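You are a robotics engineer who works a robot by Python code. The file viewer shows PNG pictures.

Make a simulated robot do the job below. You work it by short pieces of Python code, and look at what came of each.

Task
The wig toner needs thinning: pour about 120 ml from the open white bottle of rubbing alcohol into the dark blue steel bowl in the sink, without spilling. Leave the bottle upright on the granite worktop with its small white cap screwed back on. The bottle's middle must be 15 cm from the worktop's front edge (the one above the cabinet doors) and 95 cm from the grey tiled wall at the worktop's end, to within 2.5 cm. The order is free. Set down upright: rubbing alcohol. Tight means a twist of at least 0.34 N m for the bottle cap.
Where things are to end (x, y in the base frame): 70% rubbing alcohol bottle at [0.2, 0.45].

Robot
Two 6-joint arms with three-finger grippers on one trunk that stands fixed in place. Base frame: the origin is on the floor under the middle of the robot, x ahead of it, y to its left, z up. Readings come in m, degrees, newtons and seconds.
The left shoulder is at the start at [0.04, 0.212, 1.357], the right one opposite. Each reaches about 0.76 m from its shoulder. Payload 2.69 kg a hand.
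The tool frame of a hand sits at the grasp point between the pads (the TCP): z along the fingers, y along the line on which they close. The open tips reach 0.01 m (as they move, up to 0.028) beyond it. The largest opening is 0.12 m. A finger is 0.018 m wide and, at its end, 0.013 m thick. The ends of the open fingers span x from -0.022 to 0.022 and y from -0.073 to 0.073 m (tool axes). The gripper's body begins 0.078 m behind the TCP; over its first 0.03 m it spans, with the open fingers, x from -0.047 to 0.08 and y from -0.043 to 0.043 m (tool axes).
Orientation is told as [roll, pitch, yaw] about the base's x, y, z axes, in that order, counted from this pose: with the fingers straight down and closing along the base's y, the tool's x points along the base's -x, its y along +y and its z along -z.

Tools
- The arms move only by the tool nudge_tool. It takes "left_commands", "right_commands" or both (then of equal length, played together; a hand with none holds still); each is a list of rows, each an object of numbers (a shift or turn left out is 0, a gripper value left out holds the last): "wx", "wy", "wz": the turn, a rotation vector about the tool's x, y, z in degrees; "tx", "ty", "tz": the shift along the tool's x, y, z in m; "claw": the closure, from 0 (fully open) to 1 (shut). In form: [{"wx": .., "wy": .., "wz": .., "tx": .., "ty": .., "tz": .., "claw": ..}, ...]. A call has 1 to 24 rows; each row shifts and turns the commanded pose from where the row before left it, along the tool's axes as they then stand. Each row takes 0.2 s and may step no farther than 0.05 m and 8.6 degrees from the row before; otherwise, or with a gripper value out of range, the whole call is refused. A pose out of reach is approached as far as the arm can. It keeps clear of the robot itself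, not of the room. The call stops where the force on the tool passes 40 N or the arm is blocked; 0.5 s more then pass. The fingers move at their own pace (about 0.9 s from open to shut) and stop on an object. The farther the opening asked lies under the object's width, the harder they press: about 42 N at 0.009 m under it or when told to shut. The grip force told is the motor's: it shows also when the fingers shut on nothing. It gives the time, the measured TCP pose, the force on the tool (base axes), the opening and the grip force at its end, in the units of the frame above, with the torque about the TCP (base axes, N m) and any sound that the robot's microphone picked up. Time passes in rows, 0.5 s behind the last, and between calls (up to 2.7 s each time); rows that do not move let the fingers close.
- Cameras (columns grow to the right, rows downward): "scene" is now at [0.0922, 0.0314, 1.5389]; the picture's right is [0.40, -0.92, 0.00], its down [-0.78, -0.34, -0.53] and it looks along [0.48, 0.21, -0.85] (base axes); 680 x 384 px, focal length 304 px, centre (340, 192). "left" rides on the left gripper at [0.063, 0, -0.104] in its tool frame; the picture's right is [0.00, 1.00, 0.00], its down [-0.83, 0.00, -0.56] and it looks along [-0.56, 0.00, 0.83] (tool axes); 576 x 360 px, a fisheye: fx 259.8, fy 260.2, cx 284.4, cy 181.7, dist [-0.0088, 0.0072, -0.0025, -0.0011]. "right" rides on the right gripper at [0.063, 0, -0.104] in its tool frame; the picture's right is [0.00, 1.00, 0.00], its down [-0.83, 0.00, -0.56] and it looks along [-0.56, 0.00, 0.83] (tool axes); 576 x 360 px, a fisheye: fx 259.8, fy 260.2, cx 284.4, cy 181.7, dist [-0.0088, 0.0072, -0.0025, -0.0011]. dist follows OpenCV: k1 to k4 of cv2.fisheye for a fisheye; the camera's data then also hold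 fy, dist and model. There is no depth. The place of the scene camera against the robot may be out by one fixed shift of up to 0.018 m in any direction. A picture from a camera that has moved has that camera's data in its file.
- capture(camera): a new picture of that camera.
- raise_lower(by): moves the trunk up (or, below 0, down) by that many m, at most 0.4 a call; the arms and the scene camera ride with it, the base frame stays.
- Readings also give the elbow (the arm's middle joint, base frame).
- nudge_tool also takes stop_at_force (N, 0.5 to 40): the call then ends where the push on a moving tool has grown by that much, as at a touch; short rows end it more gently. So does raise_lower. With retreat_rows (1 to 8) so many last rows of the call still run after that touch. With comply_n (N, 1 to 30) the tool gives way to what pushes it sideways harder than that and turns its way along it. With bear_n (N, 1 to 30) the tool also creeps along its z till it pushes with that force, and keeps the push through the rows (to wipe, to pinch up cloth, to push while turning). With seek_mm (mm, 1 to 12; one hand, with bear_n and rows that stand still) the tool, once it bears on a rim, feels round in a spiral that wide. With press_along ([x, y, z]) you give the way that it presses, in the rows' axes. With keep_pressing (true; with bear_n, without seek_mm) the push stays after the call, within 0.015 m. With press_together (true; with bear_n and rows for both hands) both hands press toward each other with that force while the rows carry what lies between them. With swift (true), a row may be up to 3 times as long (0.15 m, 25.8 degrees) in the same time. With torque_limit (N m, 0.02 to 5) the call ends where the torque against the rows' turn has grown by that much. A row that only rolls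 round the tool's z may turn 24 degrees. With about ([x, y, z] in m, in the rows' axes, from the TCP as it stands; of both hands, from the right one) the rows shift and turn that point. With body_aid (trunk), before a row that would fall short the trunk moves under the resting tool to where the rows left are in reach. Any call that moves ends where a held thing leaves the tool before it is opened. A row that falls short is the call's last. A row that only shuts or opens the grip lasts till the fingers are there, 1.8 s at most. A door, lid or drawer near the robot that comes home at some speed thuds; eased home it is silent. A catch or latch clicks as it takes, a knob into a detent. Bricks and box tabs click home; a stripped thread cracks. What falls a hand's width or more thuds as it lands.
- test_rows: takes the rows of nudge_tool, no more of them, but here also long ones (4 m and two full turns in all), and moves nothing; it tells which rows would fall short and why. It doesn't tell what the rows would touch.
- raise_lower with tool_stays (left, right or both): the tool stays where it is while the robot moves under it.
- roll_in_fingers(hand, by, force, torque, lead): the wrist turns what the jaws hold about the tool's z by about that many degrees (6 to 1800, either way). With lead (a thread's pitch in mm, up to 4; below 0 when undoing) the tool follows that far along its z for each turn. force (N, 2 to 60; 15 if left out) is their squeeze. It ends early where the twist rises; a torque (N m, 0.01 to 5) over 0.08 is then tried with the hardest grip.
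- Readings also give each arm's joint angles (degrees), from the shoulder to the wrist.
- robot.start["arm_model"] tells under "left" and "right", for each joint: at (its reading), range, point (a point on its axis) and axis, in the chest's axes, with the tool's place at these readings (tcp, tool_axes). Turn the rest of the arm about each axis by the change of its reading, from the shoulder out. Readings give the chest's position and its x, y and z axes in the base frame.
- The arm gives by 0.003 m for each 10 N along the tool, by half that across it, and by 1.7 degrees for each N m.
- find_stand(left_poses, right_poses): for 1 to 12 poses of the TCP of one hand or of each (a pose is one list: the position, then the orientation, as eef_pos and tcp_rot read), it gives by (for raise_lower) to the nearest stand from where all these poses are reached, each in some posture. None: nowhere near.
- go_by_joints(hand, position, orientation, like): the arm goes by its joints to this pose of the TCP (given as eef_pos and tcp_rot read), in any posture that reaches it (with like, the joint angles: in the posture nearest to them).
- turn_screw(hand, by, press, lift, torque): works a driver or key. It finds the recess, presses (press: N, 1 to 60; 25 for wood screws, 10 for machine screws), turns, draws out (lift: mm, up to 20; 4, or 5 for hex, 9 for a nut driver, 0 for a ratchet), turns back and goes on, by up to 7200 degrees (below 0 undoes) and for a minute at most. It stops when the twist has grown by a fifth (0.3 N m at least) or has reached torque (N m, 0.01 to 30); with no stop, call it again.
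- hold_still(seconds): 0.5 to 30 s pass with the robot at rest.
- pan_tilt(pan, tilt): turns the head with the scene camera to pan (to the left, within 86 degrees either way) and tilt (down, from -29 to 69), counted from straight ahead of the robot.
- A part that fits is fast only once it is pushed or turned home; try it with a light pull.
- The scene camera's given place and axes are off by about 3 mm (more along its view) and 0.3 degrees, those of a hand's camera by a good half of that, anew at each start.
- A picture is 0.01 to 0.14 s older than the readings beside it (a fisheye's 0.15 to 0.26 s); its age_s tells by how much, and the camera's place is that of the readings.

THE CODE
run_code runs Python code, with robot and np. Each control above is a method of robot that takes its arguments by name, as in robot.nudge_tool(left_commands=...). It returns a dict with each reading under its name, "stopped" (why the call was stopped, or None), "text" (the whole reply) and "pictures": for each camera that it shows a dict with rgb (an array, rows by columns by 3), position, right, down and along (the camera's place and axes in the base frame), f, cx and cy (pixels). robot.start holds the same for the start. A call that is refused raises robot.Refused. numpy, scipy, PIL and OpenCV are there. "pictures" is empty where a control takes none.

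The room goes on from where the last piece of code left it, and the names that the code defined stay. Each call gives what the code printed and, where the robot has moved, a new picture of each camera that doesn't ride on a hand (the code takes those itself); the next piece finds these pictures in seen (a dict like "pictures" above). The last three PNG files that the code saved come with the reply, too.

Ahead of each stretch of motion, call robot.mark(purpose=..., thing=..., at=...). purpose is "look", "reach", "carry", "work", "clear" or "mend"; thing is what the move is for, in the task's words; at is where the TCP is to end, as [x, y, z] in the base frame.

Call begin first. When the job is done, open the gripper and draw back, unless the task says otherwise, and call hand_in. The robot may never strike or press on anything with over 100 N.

Request:
begin()

```text
The code runs in /workdir/runs/start0.
time: 0.0
left_eef_pos: [0.312, 0.3434, 1.2788]
left_tcp_rot: [0.0, 0.0, 0.0]
left_ft_force: [-0.4, 0.2, 0.0]
left_torque: [0.05, 0.03, -0.02]
left_width: 0.1197
left_finger_force: 0.0
left_joint angles: [-6.0, 142.4, 0.0, 115.6, 137.7, -64.3, 17.0]
left_elbow: [0.0939, 0.3907, 1.5873]
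right_eef_pos: [0.5526, -0.213, 1.1365]
right_tcp_rot: [-0.1, 0.2, 0.0]
right_ft_force: [-0.3, 0.0, -0.9]
right_torque: [-0.01, -0.02, 0.03]
right_width: 0.1199
right_finger_force: 0.1
right_joint angles: [69.6, 0.0, 0.0, 45.5, 0.0, -115.2, 0.0]
right_elbow: [0.3236, -0.2127, 1.2819]
trunk travel left (down, up): [-0.483, 0.014]
chest position: [-0.0007, -0.0003, 1.3563]
chest axes: [[1.0, 0.0, -0.0002], [0.0, 1.0, -0.0001], [0.0002, 0.0001, 1.0]]
head pan, tilt: [23.5, 58.1]
at 0 s; pictures: scene
```

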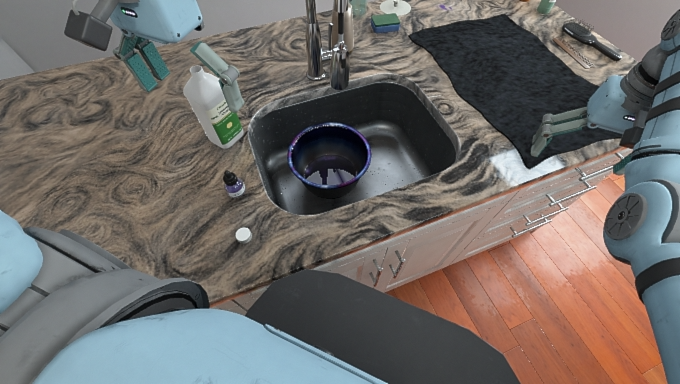

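```python
from PIL import Image
import cv2, json
print(robot.start.keys())
for k,v in robot.start.items():
    if k not in('pictures','text'): print(k,v)
def save(p,name,s=2):
    im=Image.fromarray(p['rgb']); im=im.resize((im.width*s,im.height*s),Image.LANCZOS); im.save(name)
P={}
for c in ['scene','left','right']:
    r=robot.capture(camera=c); P[c]=r['pictures'][c]; save(P[c],c+'.png')
    print({k:v for k,v in P[c].items() if k!='rgb'})
```

```text
dict_keys(['stopped', 'text', 'time', 'left_eef_pos', 'left_tcp_rot', 'left_ft_force', 'left_torque', 'left_width', 'left_finger_force', 'left_joint angles', 'left_elbow', 'right_eef_pos', 'right_tcp_rot', 'right_ft_force', 'right_torque', 'right_width', 'right_finger_force', 'right_joint angles', 'right_elbow', 'trunk travel left (down, up)', 'chest position', 'chest axes', 'head pan, tilt', 'pictures', 'arm_model'])
stopped None
time 0.0
left_eef_pos [0.312, 0.3434, 1.2788]
left_tcp_rot [0.0, 0.0, 0.0]
left_ft_force [-0.4, 0.2, 0.0]
left_torque [0.05, 0.03, -0.02]
left_width 0.1197
left_finger_force 0.0
left_joint angles [-6.0, 142.4, 0.0, 115.6, 137.7, -64.3, 17.0]
left_elbow [0.0939, 0.3907, 1.5873]
right_eef_pos [0.5526, -0.213, 1.1365]
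right_tcp_rot [-0.1, 0.2, 0.0]
right_ft_force [-0.3, 0.0, -0.9]
right_torque [-0.01, -0.02, 0.03]
right_width 0.1199
right_finger_force 0.1
right_joint angles [69.6, 0.0, 0.0, 45.5, 0.0, -115.2, 0.0]
right_elbow [0.3236, -0.2127, 1.2819]
trunk travel left (down, up) [-0.483, 0.014]
chest position [-0.0007, -0.0003, 1.3563]
chest axes [[1.0, 0.0, -0.0002], [0.0, 1.0, -0.0001], [0.0002, 0.0001, 1.0]]
head pan, tilt [23.5, 58.1]
arm_model {'left': {'at': [-6.01, 142.44, 0.0, 115.59, 137.67, -64.25, 17.05], 'range': [[-66.0, 170.0], [-23.0, 147.0], [0.0, 0.0], [2.0, 144.0], [-164.0, 164.0], [-115.0, 115.0], [-172.0, 172.0]], 'point': [[0.0397, 0.1472, 0.0001], [0.0397, 0.2119, 0.0001], [0.047, 0.2655, 0.0695], [0.0916, 0.3906, 0.2283], [0.1714, 0.3857, 0.2136], [0.3113, 0.3429, 0.143], [0.3113, 0.3429, 0.088]], 'axis': [[0.0, -1.0, -0.0001], [0.9945, 0.0, -0.1045], [0.0, 0.0, 0.0], [-0.0637, 0.7928, -0.6062], [-0.8612, 0.2633, 0.4348], [-0.2925, -0.9563, -0.0003], [0.0003, -0.0004, 1.0]], 'slides': [False, False, False, False, False, False, False], 'tcp': [0.3112, 0.343, -0.0774], 'tool_axes': [[-1.0, -0.0007, 0.0003], [-0.0007, 1.0, 0.0004], [-0.0003, 0.0004, -1.0]]}, 'right': {'at': [69.64, 0.0, 0.0, 45.48, -0.01, -115.17, 0.02], 'range': [[-66.0, 170.0], [-23.0, 147.0], [0.0, 0.0], [2.0, 144.0], [-164.0, 164.0], [-115.0, 115.0], [-172.0, 172.0]], 'point': [[0.0397, -0.1475, 0.0001], [0.0397, -0.2122, 0.0001], [0.1222, -0.2122, -0.0305], [0.3242, -0.2122, -0.0758], [0.4052, -0.2122, -0.0685], [0.5523, -0.2122, 0.0005], [0.5522, -0.2122, -0.0545]], 'axis': [[0.0, -1.0, -0.0001], [-0.3477, 0.0001, -0.9376], [0.0, 0.0, 0.0], [0.0001, -1.0, -0.0001], [0.9053, 0.0, 0.4248], [0.0, -1.0, 0.0001], [-0.0005, -0.0001, -1.0]], 'slides': [False, False, False, False, False, False, False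], 'tcp': [0.5521, -0.2122, -0.2199], 'tool_axes': [[-1.0, 0.0004, 0.0005], [0.0004, 1.0, -0.0001], [-0.0005, -0.0001, -1.0]]}}
{'position': array([0.0922, 0.0314, 1.5389]), 'right': array([ 0.3989, -0.917 ,  0.    ]), 'down': array([-0.7784, -0.3386, -0.5287]), 'along': array([ 0.4848,  0.2109, -0.8488]), 'f': 304.0, 'cx': 340.0, 'cy': 192.0, 'age_s': 0.024}
{'position': array([0.2479, 0.3445, 1.3846]), 'right': array([5.2e-03, 1.0e+00, 9.0e-04]), 'down': array([ 0.8318, -0.0047,  0.5551]), 'along': array([ 0.5551, -0.0021, -0.8318]), 'f': 259.8, 'cx': 284.4, 'cy': 181.7, 'fy': 260.2, 'dist': array([-0.0088,  0.0072, -0.0025, -0.0011]), 'model': 'fisheye', 'age_s': 0.226}
{'position': array([ 0.4903, -0.2134,  1.2403]), 'right': array([-4.4e-03,  1.0e+00, -3.0e-04]), 'down': array([0.8316, 0.0039, 0.5554]), 'along': array([ 0.5554,  0.0022, -0.8316]), 'f': 259.8, 'cx': 284.4, 'cy': 181.7, 'fy': 260.2, 'dist': array([-0.0088,  0.0072, -0.0025, -0.0011]), 'model': 'fisheye', 'age_s': 0.208}
at 0 s; pictures: scene.png, left.png, right.png
```

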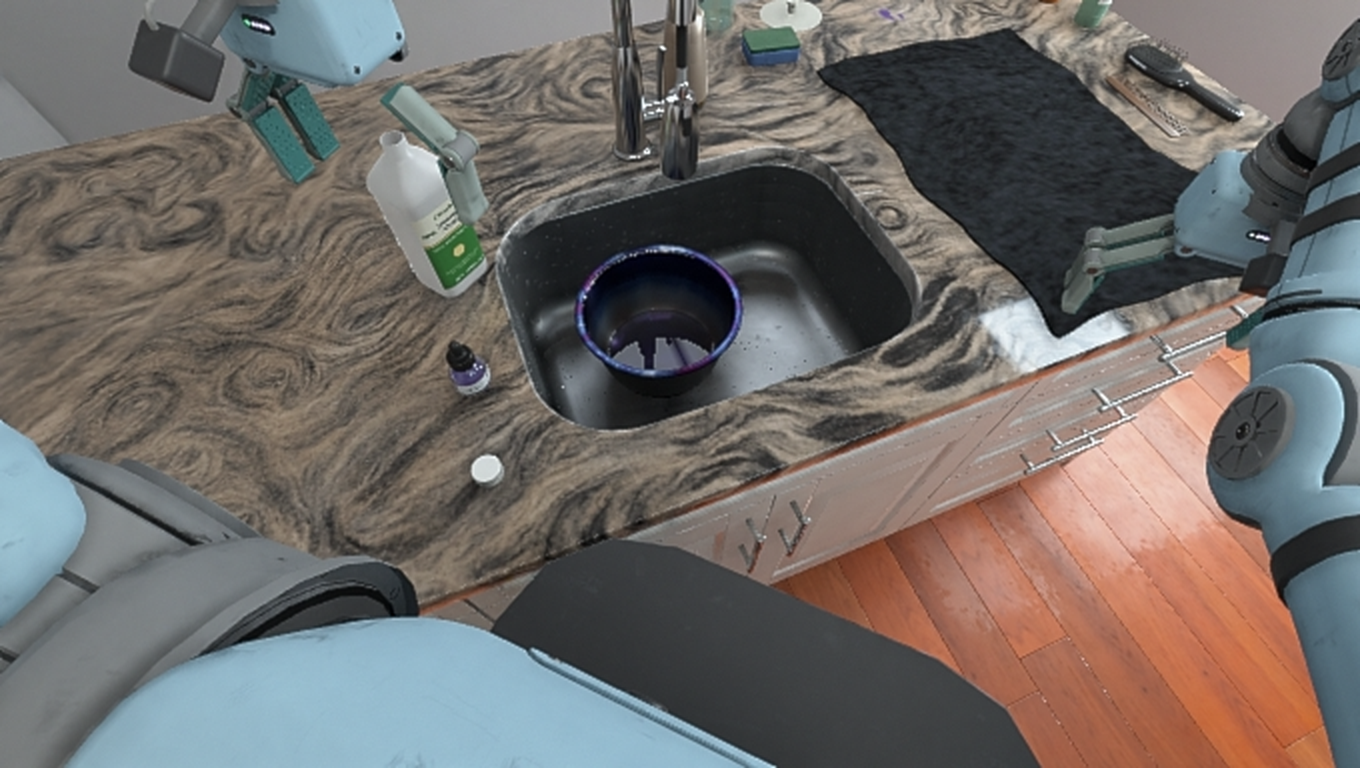

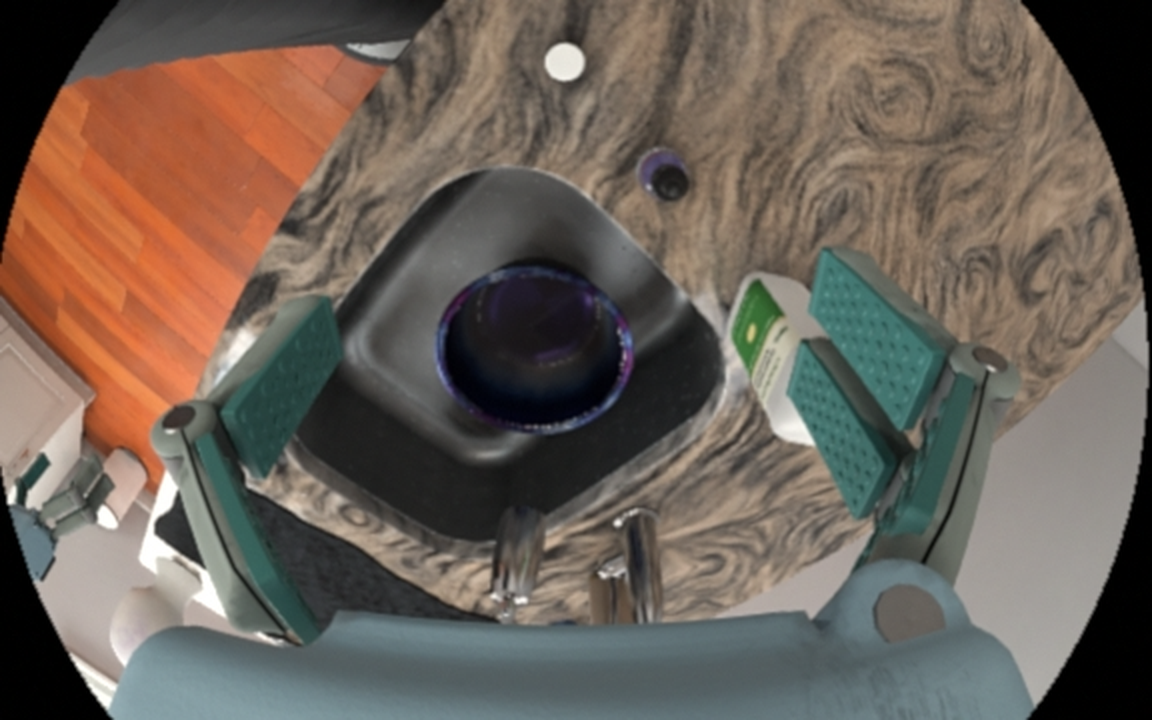

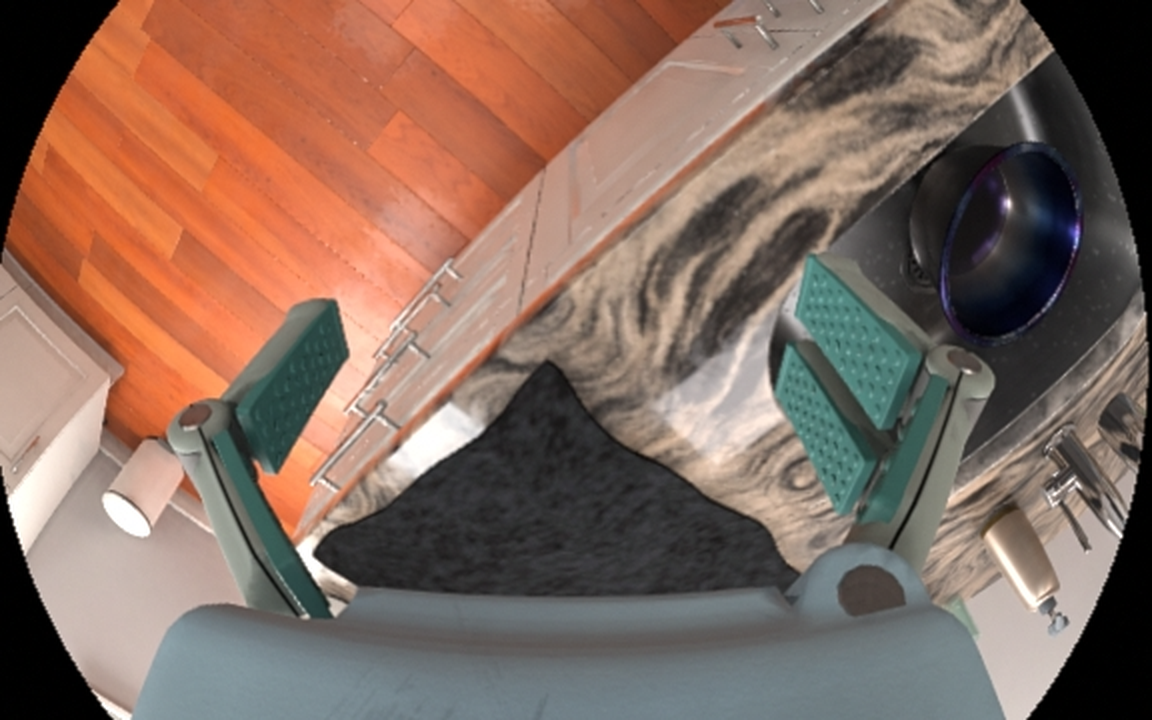

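```python
from scipy.spatial.transform import Rotation as Rot
from scipy.optimize import least_squares
def ray(p,u,v):
    x=(u-p['cx'])/p['f']; y=(v-p['cy'])/p.get('fy',p['f'])
    if p.get('model')=='fisheye':
        rd=np.hypot(x,y); th=rd; k=p['dist']
        for _ in range(20):
            th=rd/(1+k[0]*th**2+k[1]*th**4+k[2]*th**6+k[3]*th**8)
        s=np.sin(th)/max(rd,1e-9); d=np.array([x*s,y*s,np.cos(th)])
    else:
        d=np.array([x,y,1.]); d/=np.linalg.norm(d)
    return d[0]*p['right']+d[1]*p['down']+d[2]*p['along']
def proj(p,X):
    X=np.asarray(X,float); D=X-p['position']
    x=D@p['right']; y=D@p['down']; z=D@p['along']
    if p.get('model')=='fisheye':
        r=np.hypot(x,y); th=np.arctan2(r,z); k=p['dist']
        td=th*(1+k[0]*th**2+k[1]*th**4+k[2]*th**6+k[3]*th**8); s=td/np.maximum(r,1e-9)
        return np.stack([p['cx']+p['f']*x*s,p['cy']+p['fy']*y*s],-1)
    return np.stack([p['cx']+p['f']*x/z,p['cy']+p['f']*y/z],-1)
def onz(p,u,v,z):
    d=ray(p,u,v); return p['position']+d*(z-p['position'][2])/d[2]
def tri(obs):
    A=np.zeros((3,3));b=np.zeros(3)
    for p,u,v in obs:
        d=ray(p,u,v);M=np.eye(3)-np.outer(d,d);A+=M;b+=M@p['position']
    X=np.linalg.solve(A,b)
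    return X,[np.linalg.norm(np.cross(X-p['position'],ray(p,u,v))) for p,u,v in obs]
from PIL import ImageDraw
def crop(p,box,name,s=8,grid=10,pts=None,gain=1.0):
    x0,y0,x1,y1=box
    a=np.clip(p['rgb'].astype(float)*gain,0,255).astype(np.uint8)
    im=Image.fromarray(a).crop(box).resize(((x1-x0)*s,(y1-y0)*s),Image.BICUBIC)
    d=ImageDraw.Draw(im)
    if grid:
        for x in range((x0//grid+1)*grid,x1,grid):
            X=(x-x0+.5)*s; d.line([(X,0),(X,8)],fill=(255,255,0)); d.text((X+2,8),str(x),fill=(255,255,0))
            for y in range((y0//grid+1)*grid,y1,grid):
                Y=(y-y0+.5)*s; d.ellipse([X-1,Y-1,X+1,Y+1],fill=(255,255,0))
        for y in range((y0//grid+1)*grid,y1,grid):
            Y=(y-y0+.5)*s; d.line([(0,Y),(8,Y)],fill=(255,255,0)); d.text((10,Y-4),str(y),fill=(255,255,0))
    if pts is not None:
        for u,v in np.asarray(pts).reshape(-1,2):
            X=(u-x0+.5)*s;Y=(v-y0+.5)*s; d.ellipse([X-1.5,Y-1.5,X+1.5,Y+1.5],fill=(255,0,0))
    im.save(name)
P0=P
crop(P['scene'],(170,50,270,160),'a.png',9)
crop(P['scene'],(200,160,280,255),'b.png',9)
crop(P['left'],(255,10,425,230),'c.png',5)
```

```text
at 0 s; pictures: a.png, b.png, c.png
```

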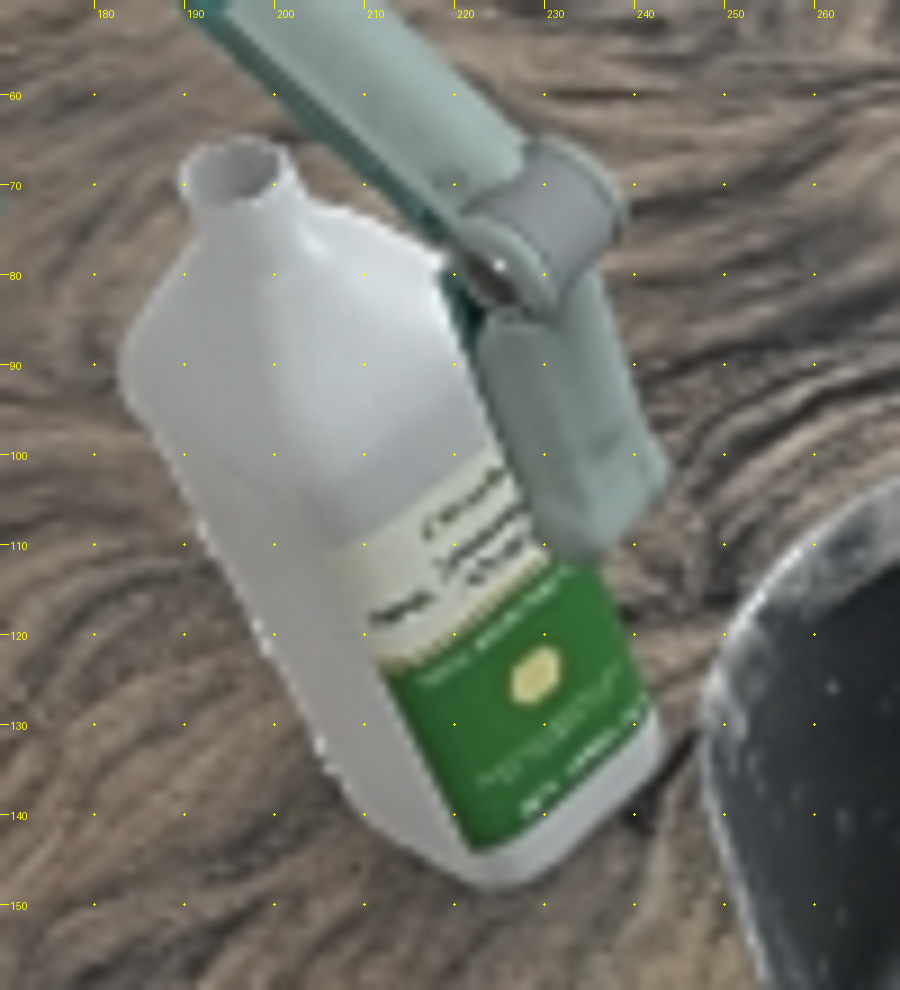

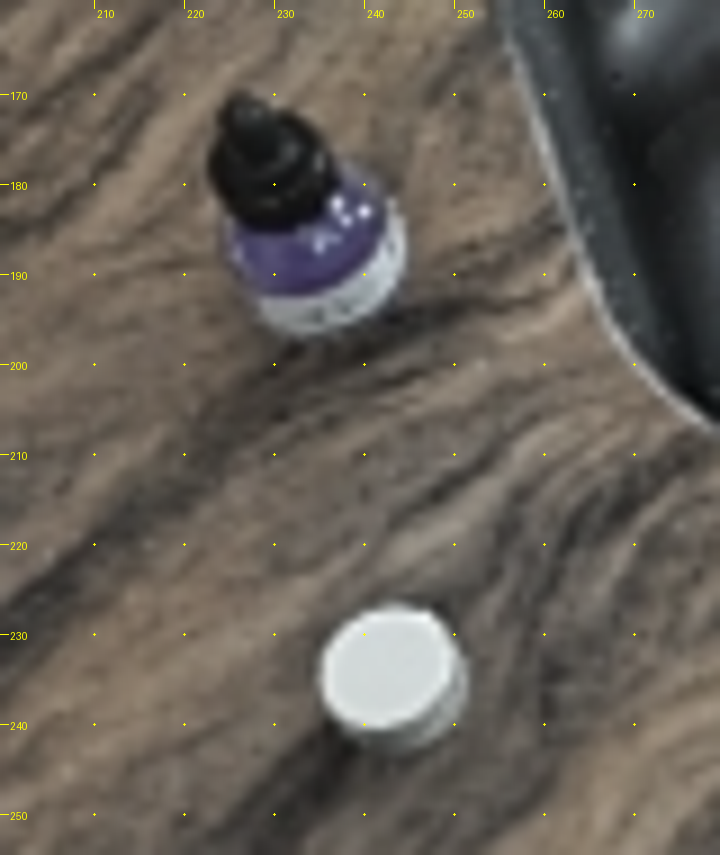

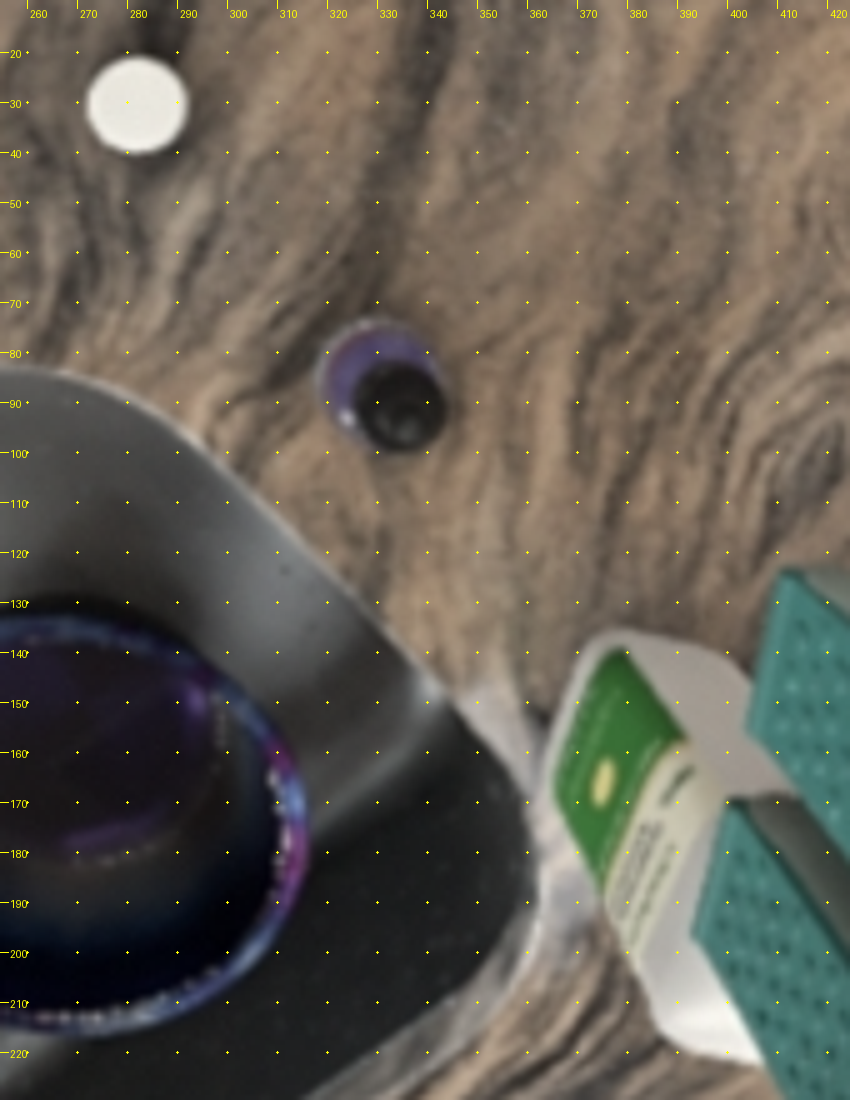

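```python
S,L,Rr=P['scene'],P['left'],P['right']
print('cap',tri([(S,242.4,233.7),(L,282,30.5)]))
print('dot',tri([(S,229,124.5),(L,375.3,166)]))
print('lab corner',tri([(S,222.5,144),(L,378,139.5)]))
print('drop tip',tri([(S,226,172),(L,336,94)]))
def ortho(p,z,xr,yr,res=0.001):
    xs=np.arange(xr[1],xr[0],-res); ys=np.arange(yr[1],yr[0],-res)
    X,Y=np.meshgrid(xs,ys,indexing='ij')
    uv=proj(p,np.stack([X,Y,np.full_like(X,z)],-1)).astype(np.float32)
    return cv2.remap(p['rgb'],uv[...,0],uv[...,1],cv2.INTER_CUBIC)
for n,p in zip('abc',(S,L,Rr)):
    Image.fromarray(ortho(p,0.91,(0,0.95),(-0.35,0.85))).save(n+'.png')
```

```text
cap (array([0.25458731, 0.33879638, 0.92580148]), [np.float64(0.004447036781762213), np.float64(0.0044471584884912055)])
dot (array([0.49657327, 0.5230621 , 0.95950334]), [np.float64(0.0010124590685279952), np.float64(0.001012183495002177)])
lab corner (array([0.46046047, 0.53688022, 0.9139244 ]), [np.float64(0.0019503221017601181), np.float64(0.0019502777755651538)])
drop tip (array([0.35170811, 0.42443563, 0.98576366]), [np.float64(0.003147874847216442), np.float64(0.003147943774046877)])
at 0 s; pictures: a.png, b.png, c.png
```

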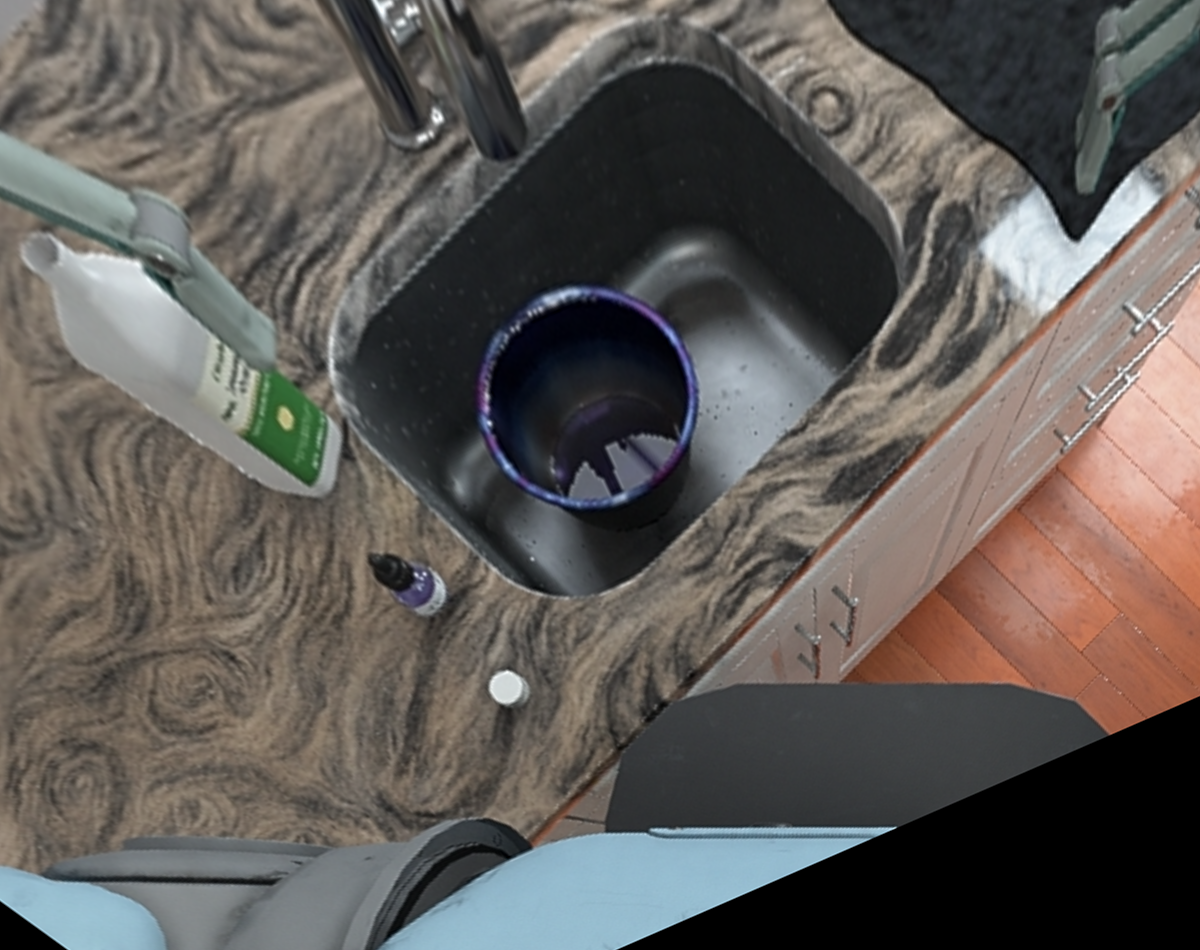

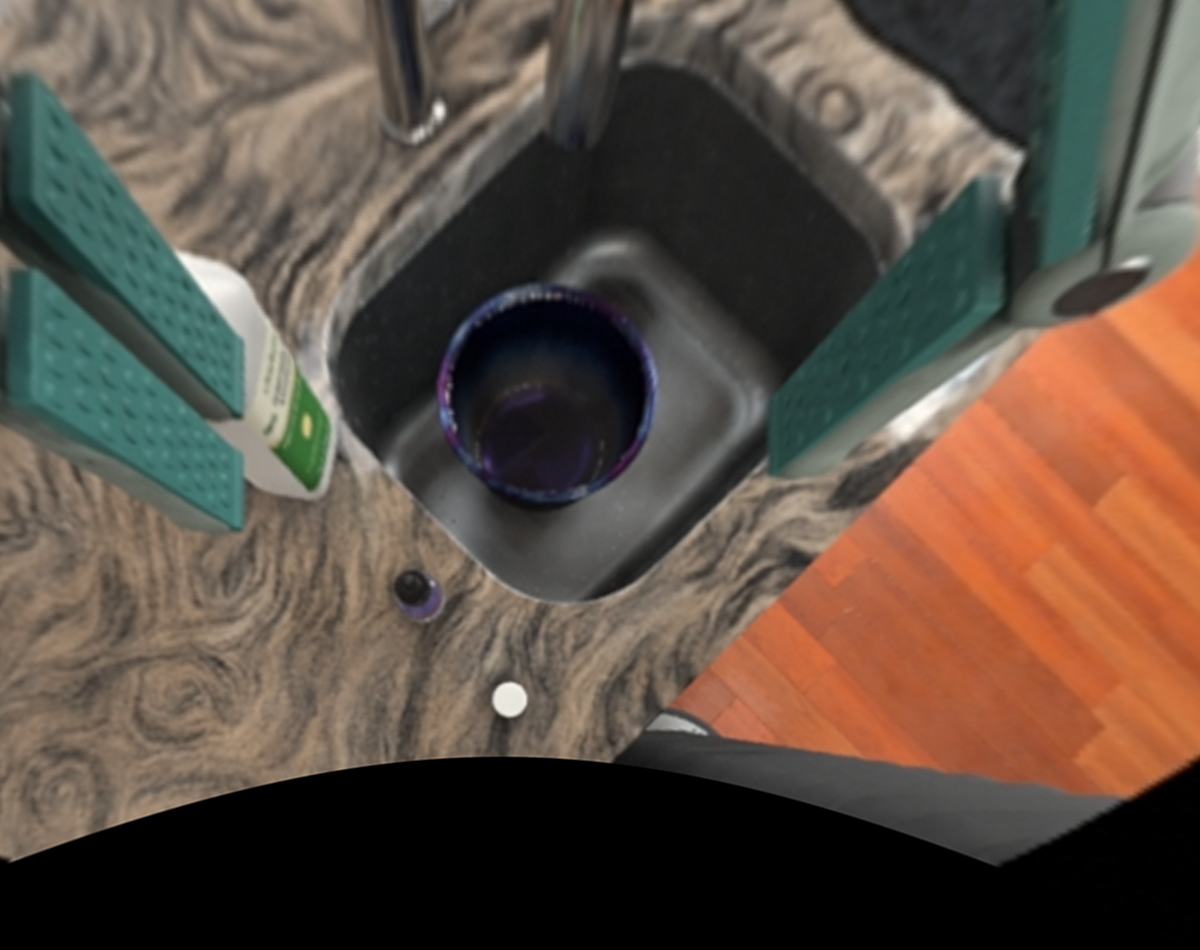

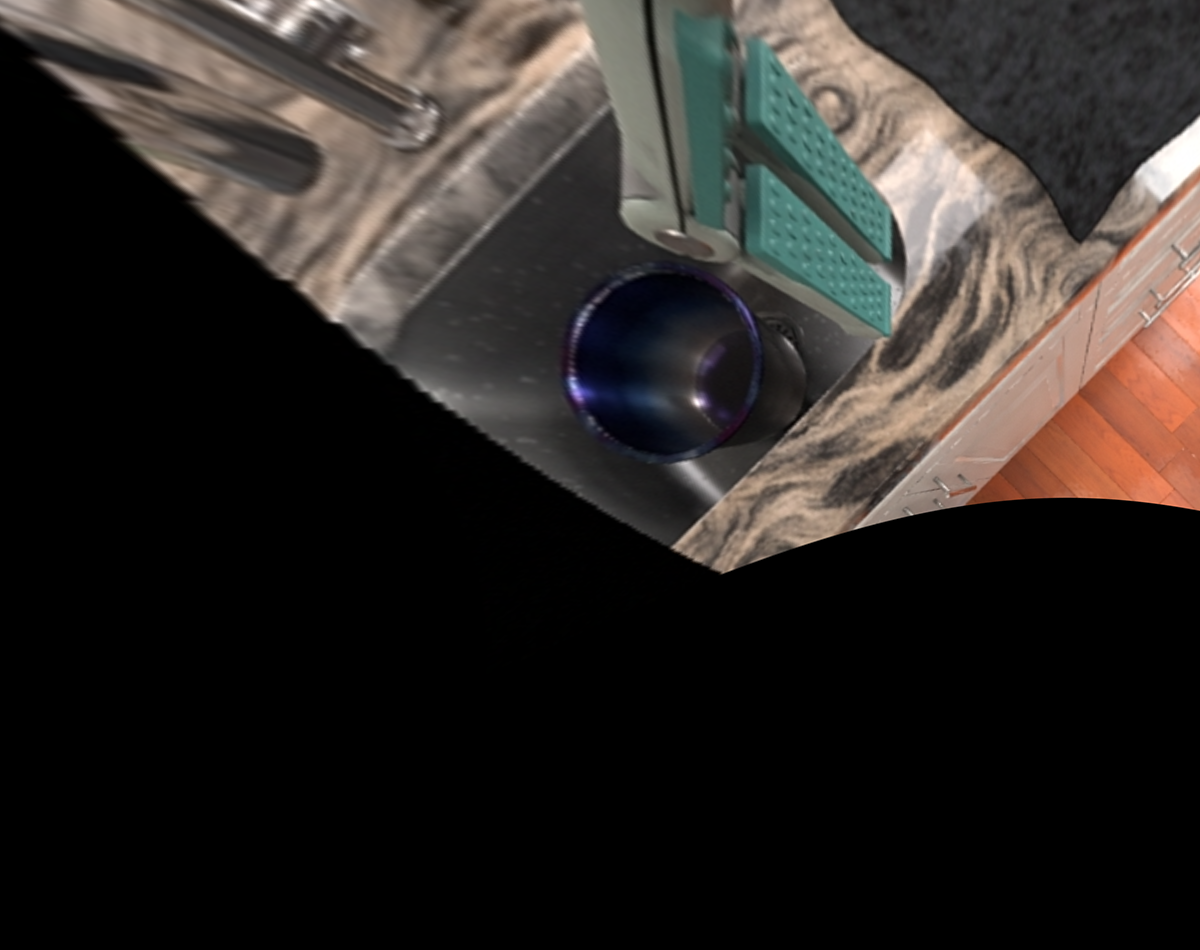

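```python
xr,yr=(0,0.95),(-0.35,0.85)
def g(im):
    a=cv2.cvtColor(im,cv2.COLOR_RGB2GRAY).astype(np.float32)
    return cv2.GaussianBlur(a,(0,0),2)-cv2.GaussianBlur(a,(0,0),10)
O={n:g(ortho(p,0.91,xr,yr)) for n,p in P.items()}
def match(A,B,h=28,sr=16,step=25,th=0.8):
    out=[]
    for i in range(h+sr,A.shape[0]-h-sr,step):
        for j in range(h+sr,A.shape[1]-h-sr,step):
            t=A[i-h:i+h+1,j-h:j+h+1]
            if t.std()<2: continue
            r=cv2.matchTemplate(B[i-h-sr:i+h+sr+1,j-h-sr:j+h+sr+1],t,cv2.TM_CCOEFF_NORMED)
            a,b=np.unravel_index(r.argmax(),r.shape)
            if r.max()<th or a in(0,2*sr) or b in (0,2*sr): continue
            H=np.array([[r[a+1,b]+r[a-1,b]-2*r[a,b],(r[a+1,b+1]+r[a-1,b-1]-r[a+1,b-1]-r[a-1,b+1])/4],[0,r[a,b+1]+r[a,b-1]-2*r[a,b]]]);H[1,0]=H[0,1]
            if np.linalg.eigvalsh(H).max()>-0.006: continue
            d=-np.linalg.solve(H,[(r[a+1,b]-r[a-1,b])/2,(r[a,b+1]-r[a,b-1])/2])
            out.append((i,j,i+a-sr+d[0],j+b-sr+d[1],r.max()))
    return np.array(out)
M={}
for a,b in[('scene','left'),('scene','right'),('left','right')]:
    m=match(O[a],O[b]); M[a,b]=m; print(a,b,len(m))
def W(i,j): return np.array([xr[1]-i*.001,yr[1]-j*.001,0.91])
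obs=[(a,b,proj(P[a],W(*m[:2])),proj(P[b],W(*m[2:4]))) for (a,b),mm in M.items() for m in mm]
def adj(p,t,w):
    q=dict(p);R=Rot.from_rotvec(w).as_matrix();q['position']=p['position']+t
    for k in('right','down','along'): q[k]=R@p[k]
    return q
def res(x):
    Q={n:adj(P[n],x[1+6*i:4+6*i],x[4+6*i:7+6*i]) for i,n in enumerate(['scene','left','right'])}
    r=[(onz(Q[a],*u,x[0])-onz(Q[b],*v,x[0]))[:2]/0.001 for a,b,u,v in obs]
    pr=[x[1:4]/0.01,x[4:7]/0.005,x[7:10]/0.0017,x[10:13]/0.003,x[13:16]/0.0017,x[16:19]/0.003]
    return np.concatenate(r+pr)
s=least_squares(res,np.r_[0.91,np.zeros(18)],loss='soft_l1',x_scale=0.001)
np.set_printoptions(precision=4,suppress=True,linewidth=150)
print(s.x, np.median(np.abs(s.fun)))
print(np.sqrt(np.diag(np.linalg.inv(s.jac.T@s.jac))))
cal=s.x
```

```text
scene left 285
scene right 80
left right 38
[ 0.9146 -0.0048 -0.0006  0.0108 -0.      0.0035 -0.0004  0.0026 -0.001  -0.0041 -0.0018 -0.0009  0.0059 -0.002   0.001   0.0023  0.0019 -0.0008
 -0.0006] 0.22884799802613298
[0.0037 0.003  0.0017 0.0035 0.0007 0.001  0.0025 0.0028 0.0021 0.0033 0.0007 0.001  0.0025 0.0027 0.0021 0.0032 0.0006 0.0011 0.0025]
at 0 s; pictures: none, as the robot has not moved
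```

```python
ZT=0.9145
Q={n:adj(P[n],cal[1+6*i:4+6*i],cal[4+6*i:7+6*i]) for i,n in enumerate(['scene','left','right'])}
S,L,Rr=Q['scene'],Q['left'],Q['right']
print('cap',tri([(S,242.4,233.7),(L,282,30.5)]))
print('dot',tri([(S,229,124.5),(L,375.3,166)]))
print('lab corner',tri([(S,222.5,144),(L,378,139.5)]))
print('lab corner2',tri([(S,241.7,129),(L,365,168)]))
print('lab corner3',tri([(S,212,123.5),(L,392,157)]))
print('drop tip',tri([(S,226,172),(L,336,94)]))
for u,v in[(208,139),(214,144),(222,148),(228,147.5),(236,141),(243,134)]: print('base',onz(S,u,v,ZT+.003))
for z in(1.09,1.10,1.11,1.12,1.13,1.14): print('mouth',onz(S,195.5,68.7,z))
print('tap base',onz(S,316,76,ZT), 'spout', tri([(S,339.5,84),(L,260,262),(Rr,558,205)]))
crop(P['scene'],(275,110,385,210),'a.png',9,gain=1.8)
crop(P['left'],(210,120,330,230),'b.png',8,gain=1.8)
crop(P['right'],(440,55,576,330),'c.png',4,gain=1.5)
```

```text
cap (array([0.2536, 0.3392, 0.9296]), [np.float64(0.00011165076438752695), np.float64(0.00011204103842364887)])
dot (array([0.4824, 0.5118, 0.9814]), [np.float64(0.00011697307161104092), np.float64(0.00011465016985096453)])
lab corner (array([0.4487, 0.5261, 0.9356]), [np.float64(9.569580052742856e-05), np.float64(9.401491518470844e-05)])
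lab corner2 (array([0.514 , 0.5091, 0.9356]), [np.float64(6.797812769866924e-05), np.float64(6.337157075633236e-05)])
lab corner3 (array([0.4484, 0.5278, 1.0095]), [np.float64(0.0008175141588530148), np.float64(0.000817259691530695)])
drop tip (array([0.3471, 0.4211, 0.998 ]), [np.float64(1.2079594730206765e-05), np.float64(1.3419668446798921e-05)])
base [0.4584 0.5877 0.9175]
base [0.4501 0.5619 0.9175]
base [0.4471 0.5338 0.9175]
base [0.4549 0.52   0.9175]
base [0.4829 0.5131 0.9175]
base [0.5122 0.5097 0.9175]
mouth [0.5273 0.5969 1.09  ]
mouth [0.5177 0.5846 1.1   ]
mouth [0.5082 0.5723 1.11  ]
mouth [0.4986 0.56   1.12  ]
mouth [0.489  0.5477 1.13  ]
mouth [0.4794 0.5353 1.14  ]
tap base [0.819  0.4338 0.9145] spout (array([0.6792, 0.2911, 1.035 ]), [np.float64(0.002744200352424045), np.float64(0.004029997676617139), np.float64(0.00163757680744431)])
at 0 s; pictures: a.png, b.png, c.png
```

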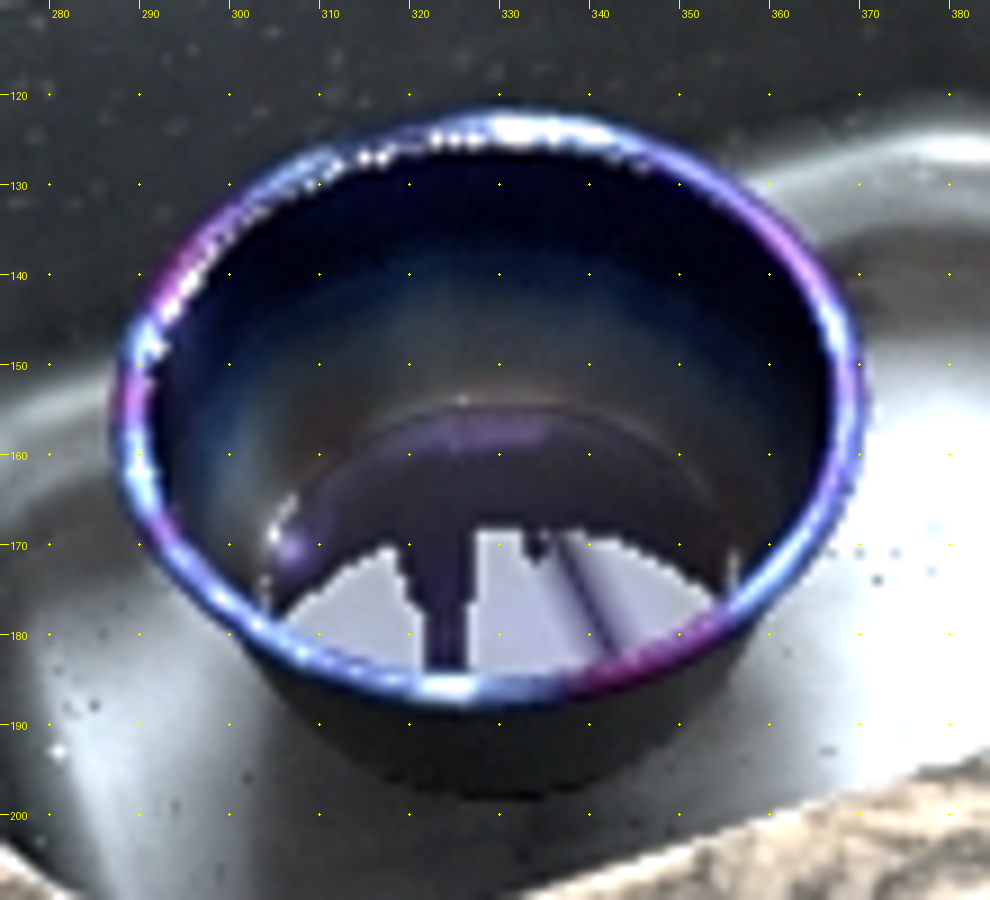

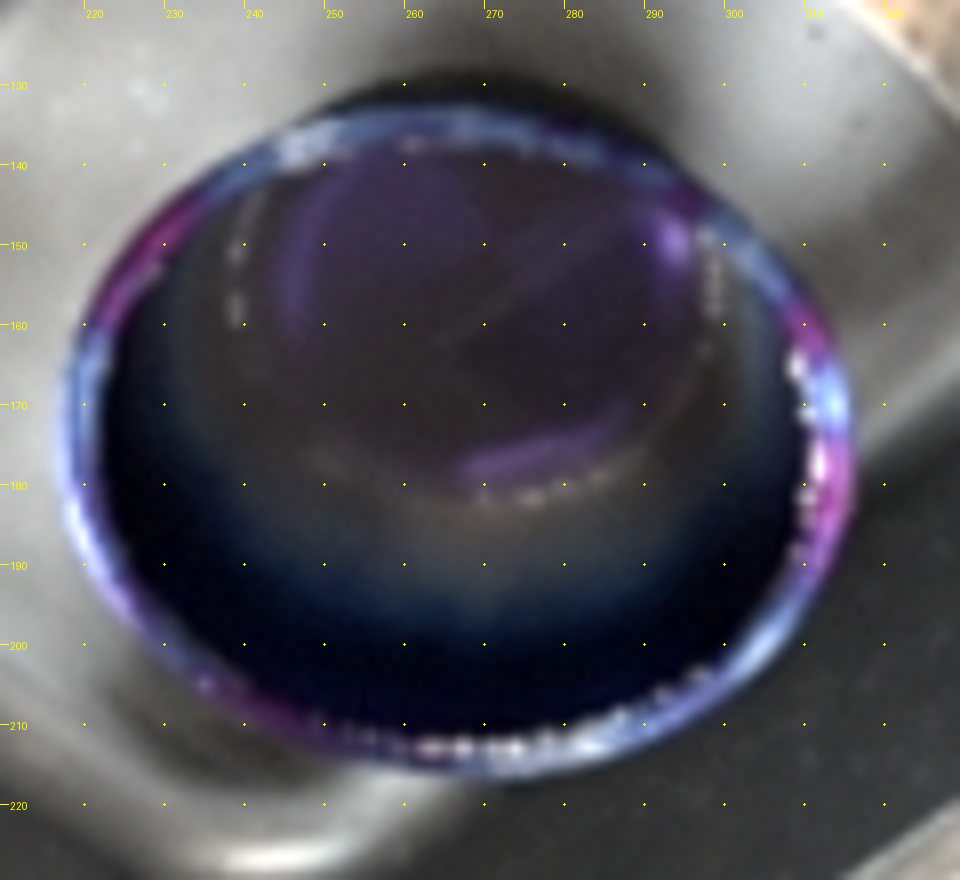

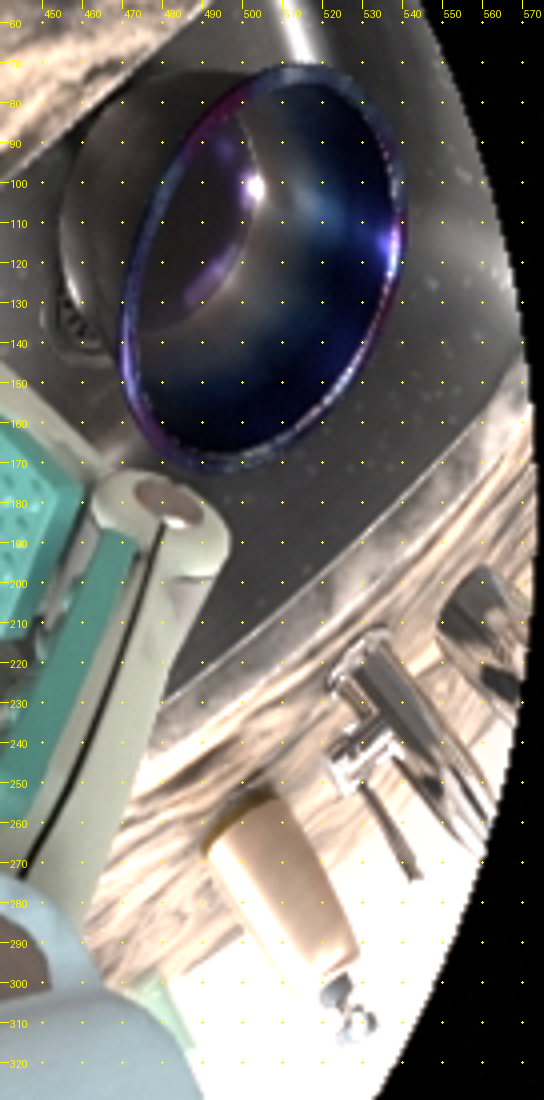

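```python
rimobs=[(S,[(287,156),(331,121.3),(371.2,154),(326,188.5),(300,131.5),(360,131.5),(360,177.5),(300,179.5)]),
(L,[(216.5,173),(266,132.3),(316.3,177),(270,217),(230,204),(300,207.5),(230,145),(300,145)]),
(Rr,[(468.5,140),(494,172.3),(541,108),(515,70)])]
def rr(x): return np.array([np.linalg.norm(onz(p,u,v,x[2])[:2]-x[:2])-x[3] for p,l in rimobs for u,v in l])
s=least_squares(rr,[.6,.3,.8,.12]);print('bowl',s.x,s.fun)
bowl=s.x
rimobs2=[(S,[(326,154),(305,169),(304,176),(356,172),(345,158)]),(L,[(239,158),(239,150),(275,181.5),(298.5,155),(284,179)]),(Rr,[(504,102),(495,126)])]
def rr(x): return np.array([np.linalg.norm(onz(p,u,v,x[2])[:2]-x[:2])-x[3] for p,l in rimobs2 for u,v in l])
s=least_squares(rr,[.6,.3,.8,.12]);print('liq',s.x,s.fun)
def rrect(a,b,r,n=8):
    pts=[]
    for k,(sx,sy) in enumerate([(1,1),(-1,1),(-1,-1),(1,-1)]):
        for t in np.linspace(0,np.pi/2,n)+k*np.pi/2: pts.append((sx*(a-r)+r*np.cos(t),sy*(b-r)+r*np.sin(t)))
    return np.array(pts)
def bottle_pts(c,yaw,a=.042,b=.031,r=.014,hs=.16,H=.213,rn=.0135,hn=.196):
    R=Rot.from_euler('z',yaw,degrees=True).as_matrix(); out=[]
    for z in(.004,hs): out+= [(x,y,z) for x,y in rrect(a,b,r)]
    for z in(hn,H): out+=[(rn*np.cos(t),rn*np.sin(t),z) for t in np.linspace(0,6.28,20)]
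    return np.array(out)@R.T+[c[0],c[1],ZT]
bp=bottle_pts((.4893,.548),-14.6)
crop(S,(170,50,270,160),'a.png',9,pts=proj(S,bp))
crop(L,(350,120,450,240),'b.png',8,pts=proj(L,bp))
```

```text
bowl [0.6137 0.2956 0.8261 0.1288] [-0.0002  0.0023 -0.0019  0.0005  0.0001  0.0003 -0.0005 -0.0002 -0.0004  0.0006  0.0004 -0.0004  0.0031  0.0013 -0.0007 -0.0004  0.0007 -0.0044
 -0.0011  0.0007]
liq [0.5597 0.2908 0.8304 0.0669] [-0.0234 -0.0124 -0.0008  0.0318  0.0031 -0.0079 -0.0022 -0.0022  0.0212  0.0052 -0.0238  0.0115]
at 0 s; pictures: a.png, b.png
```

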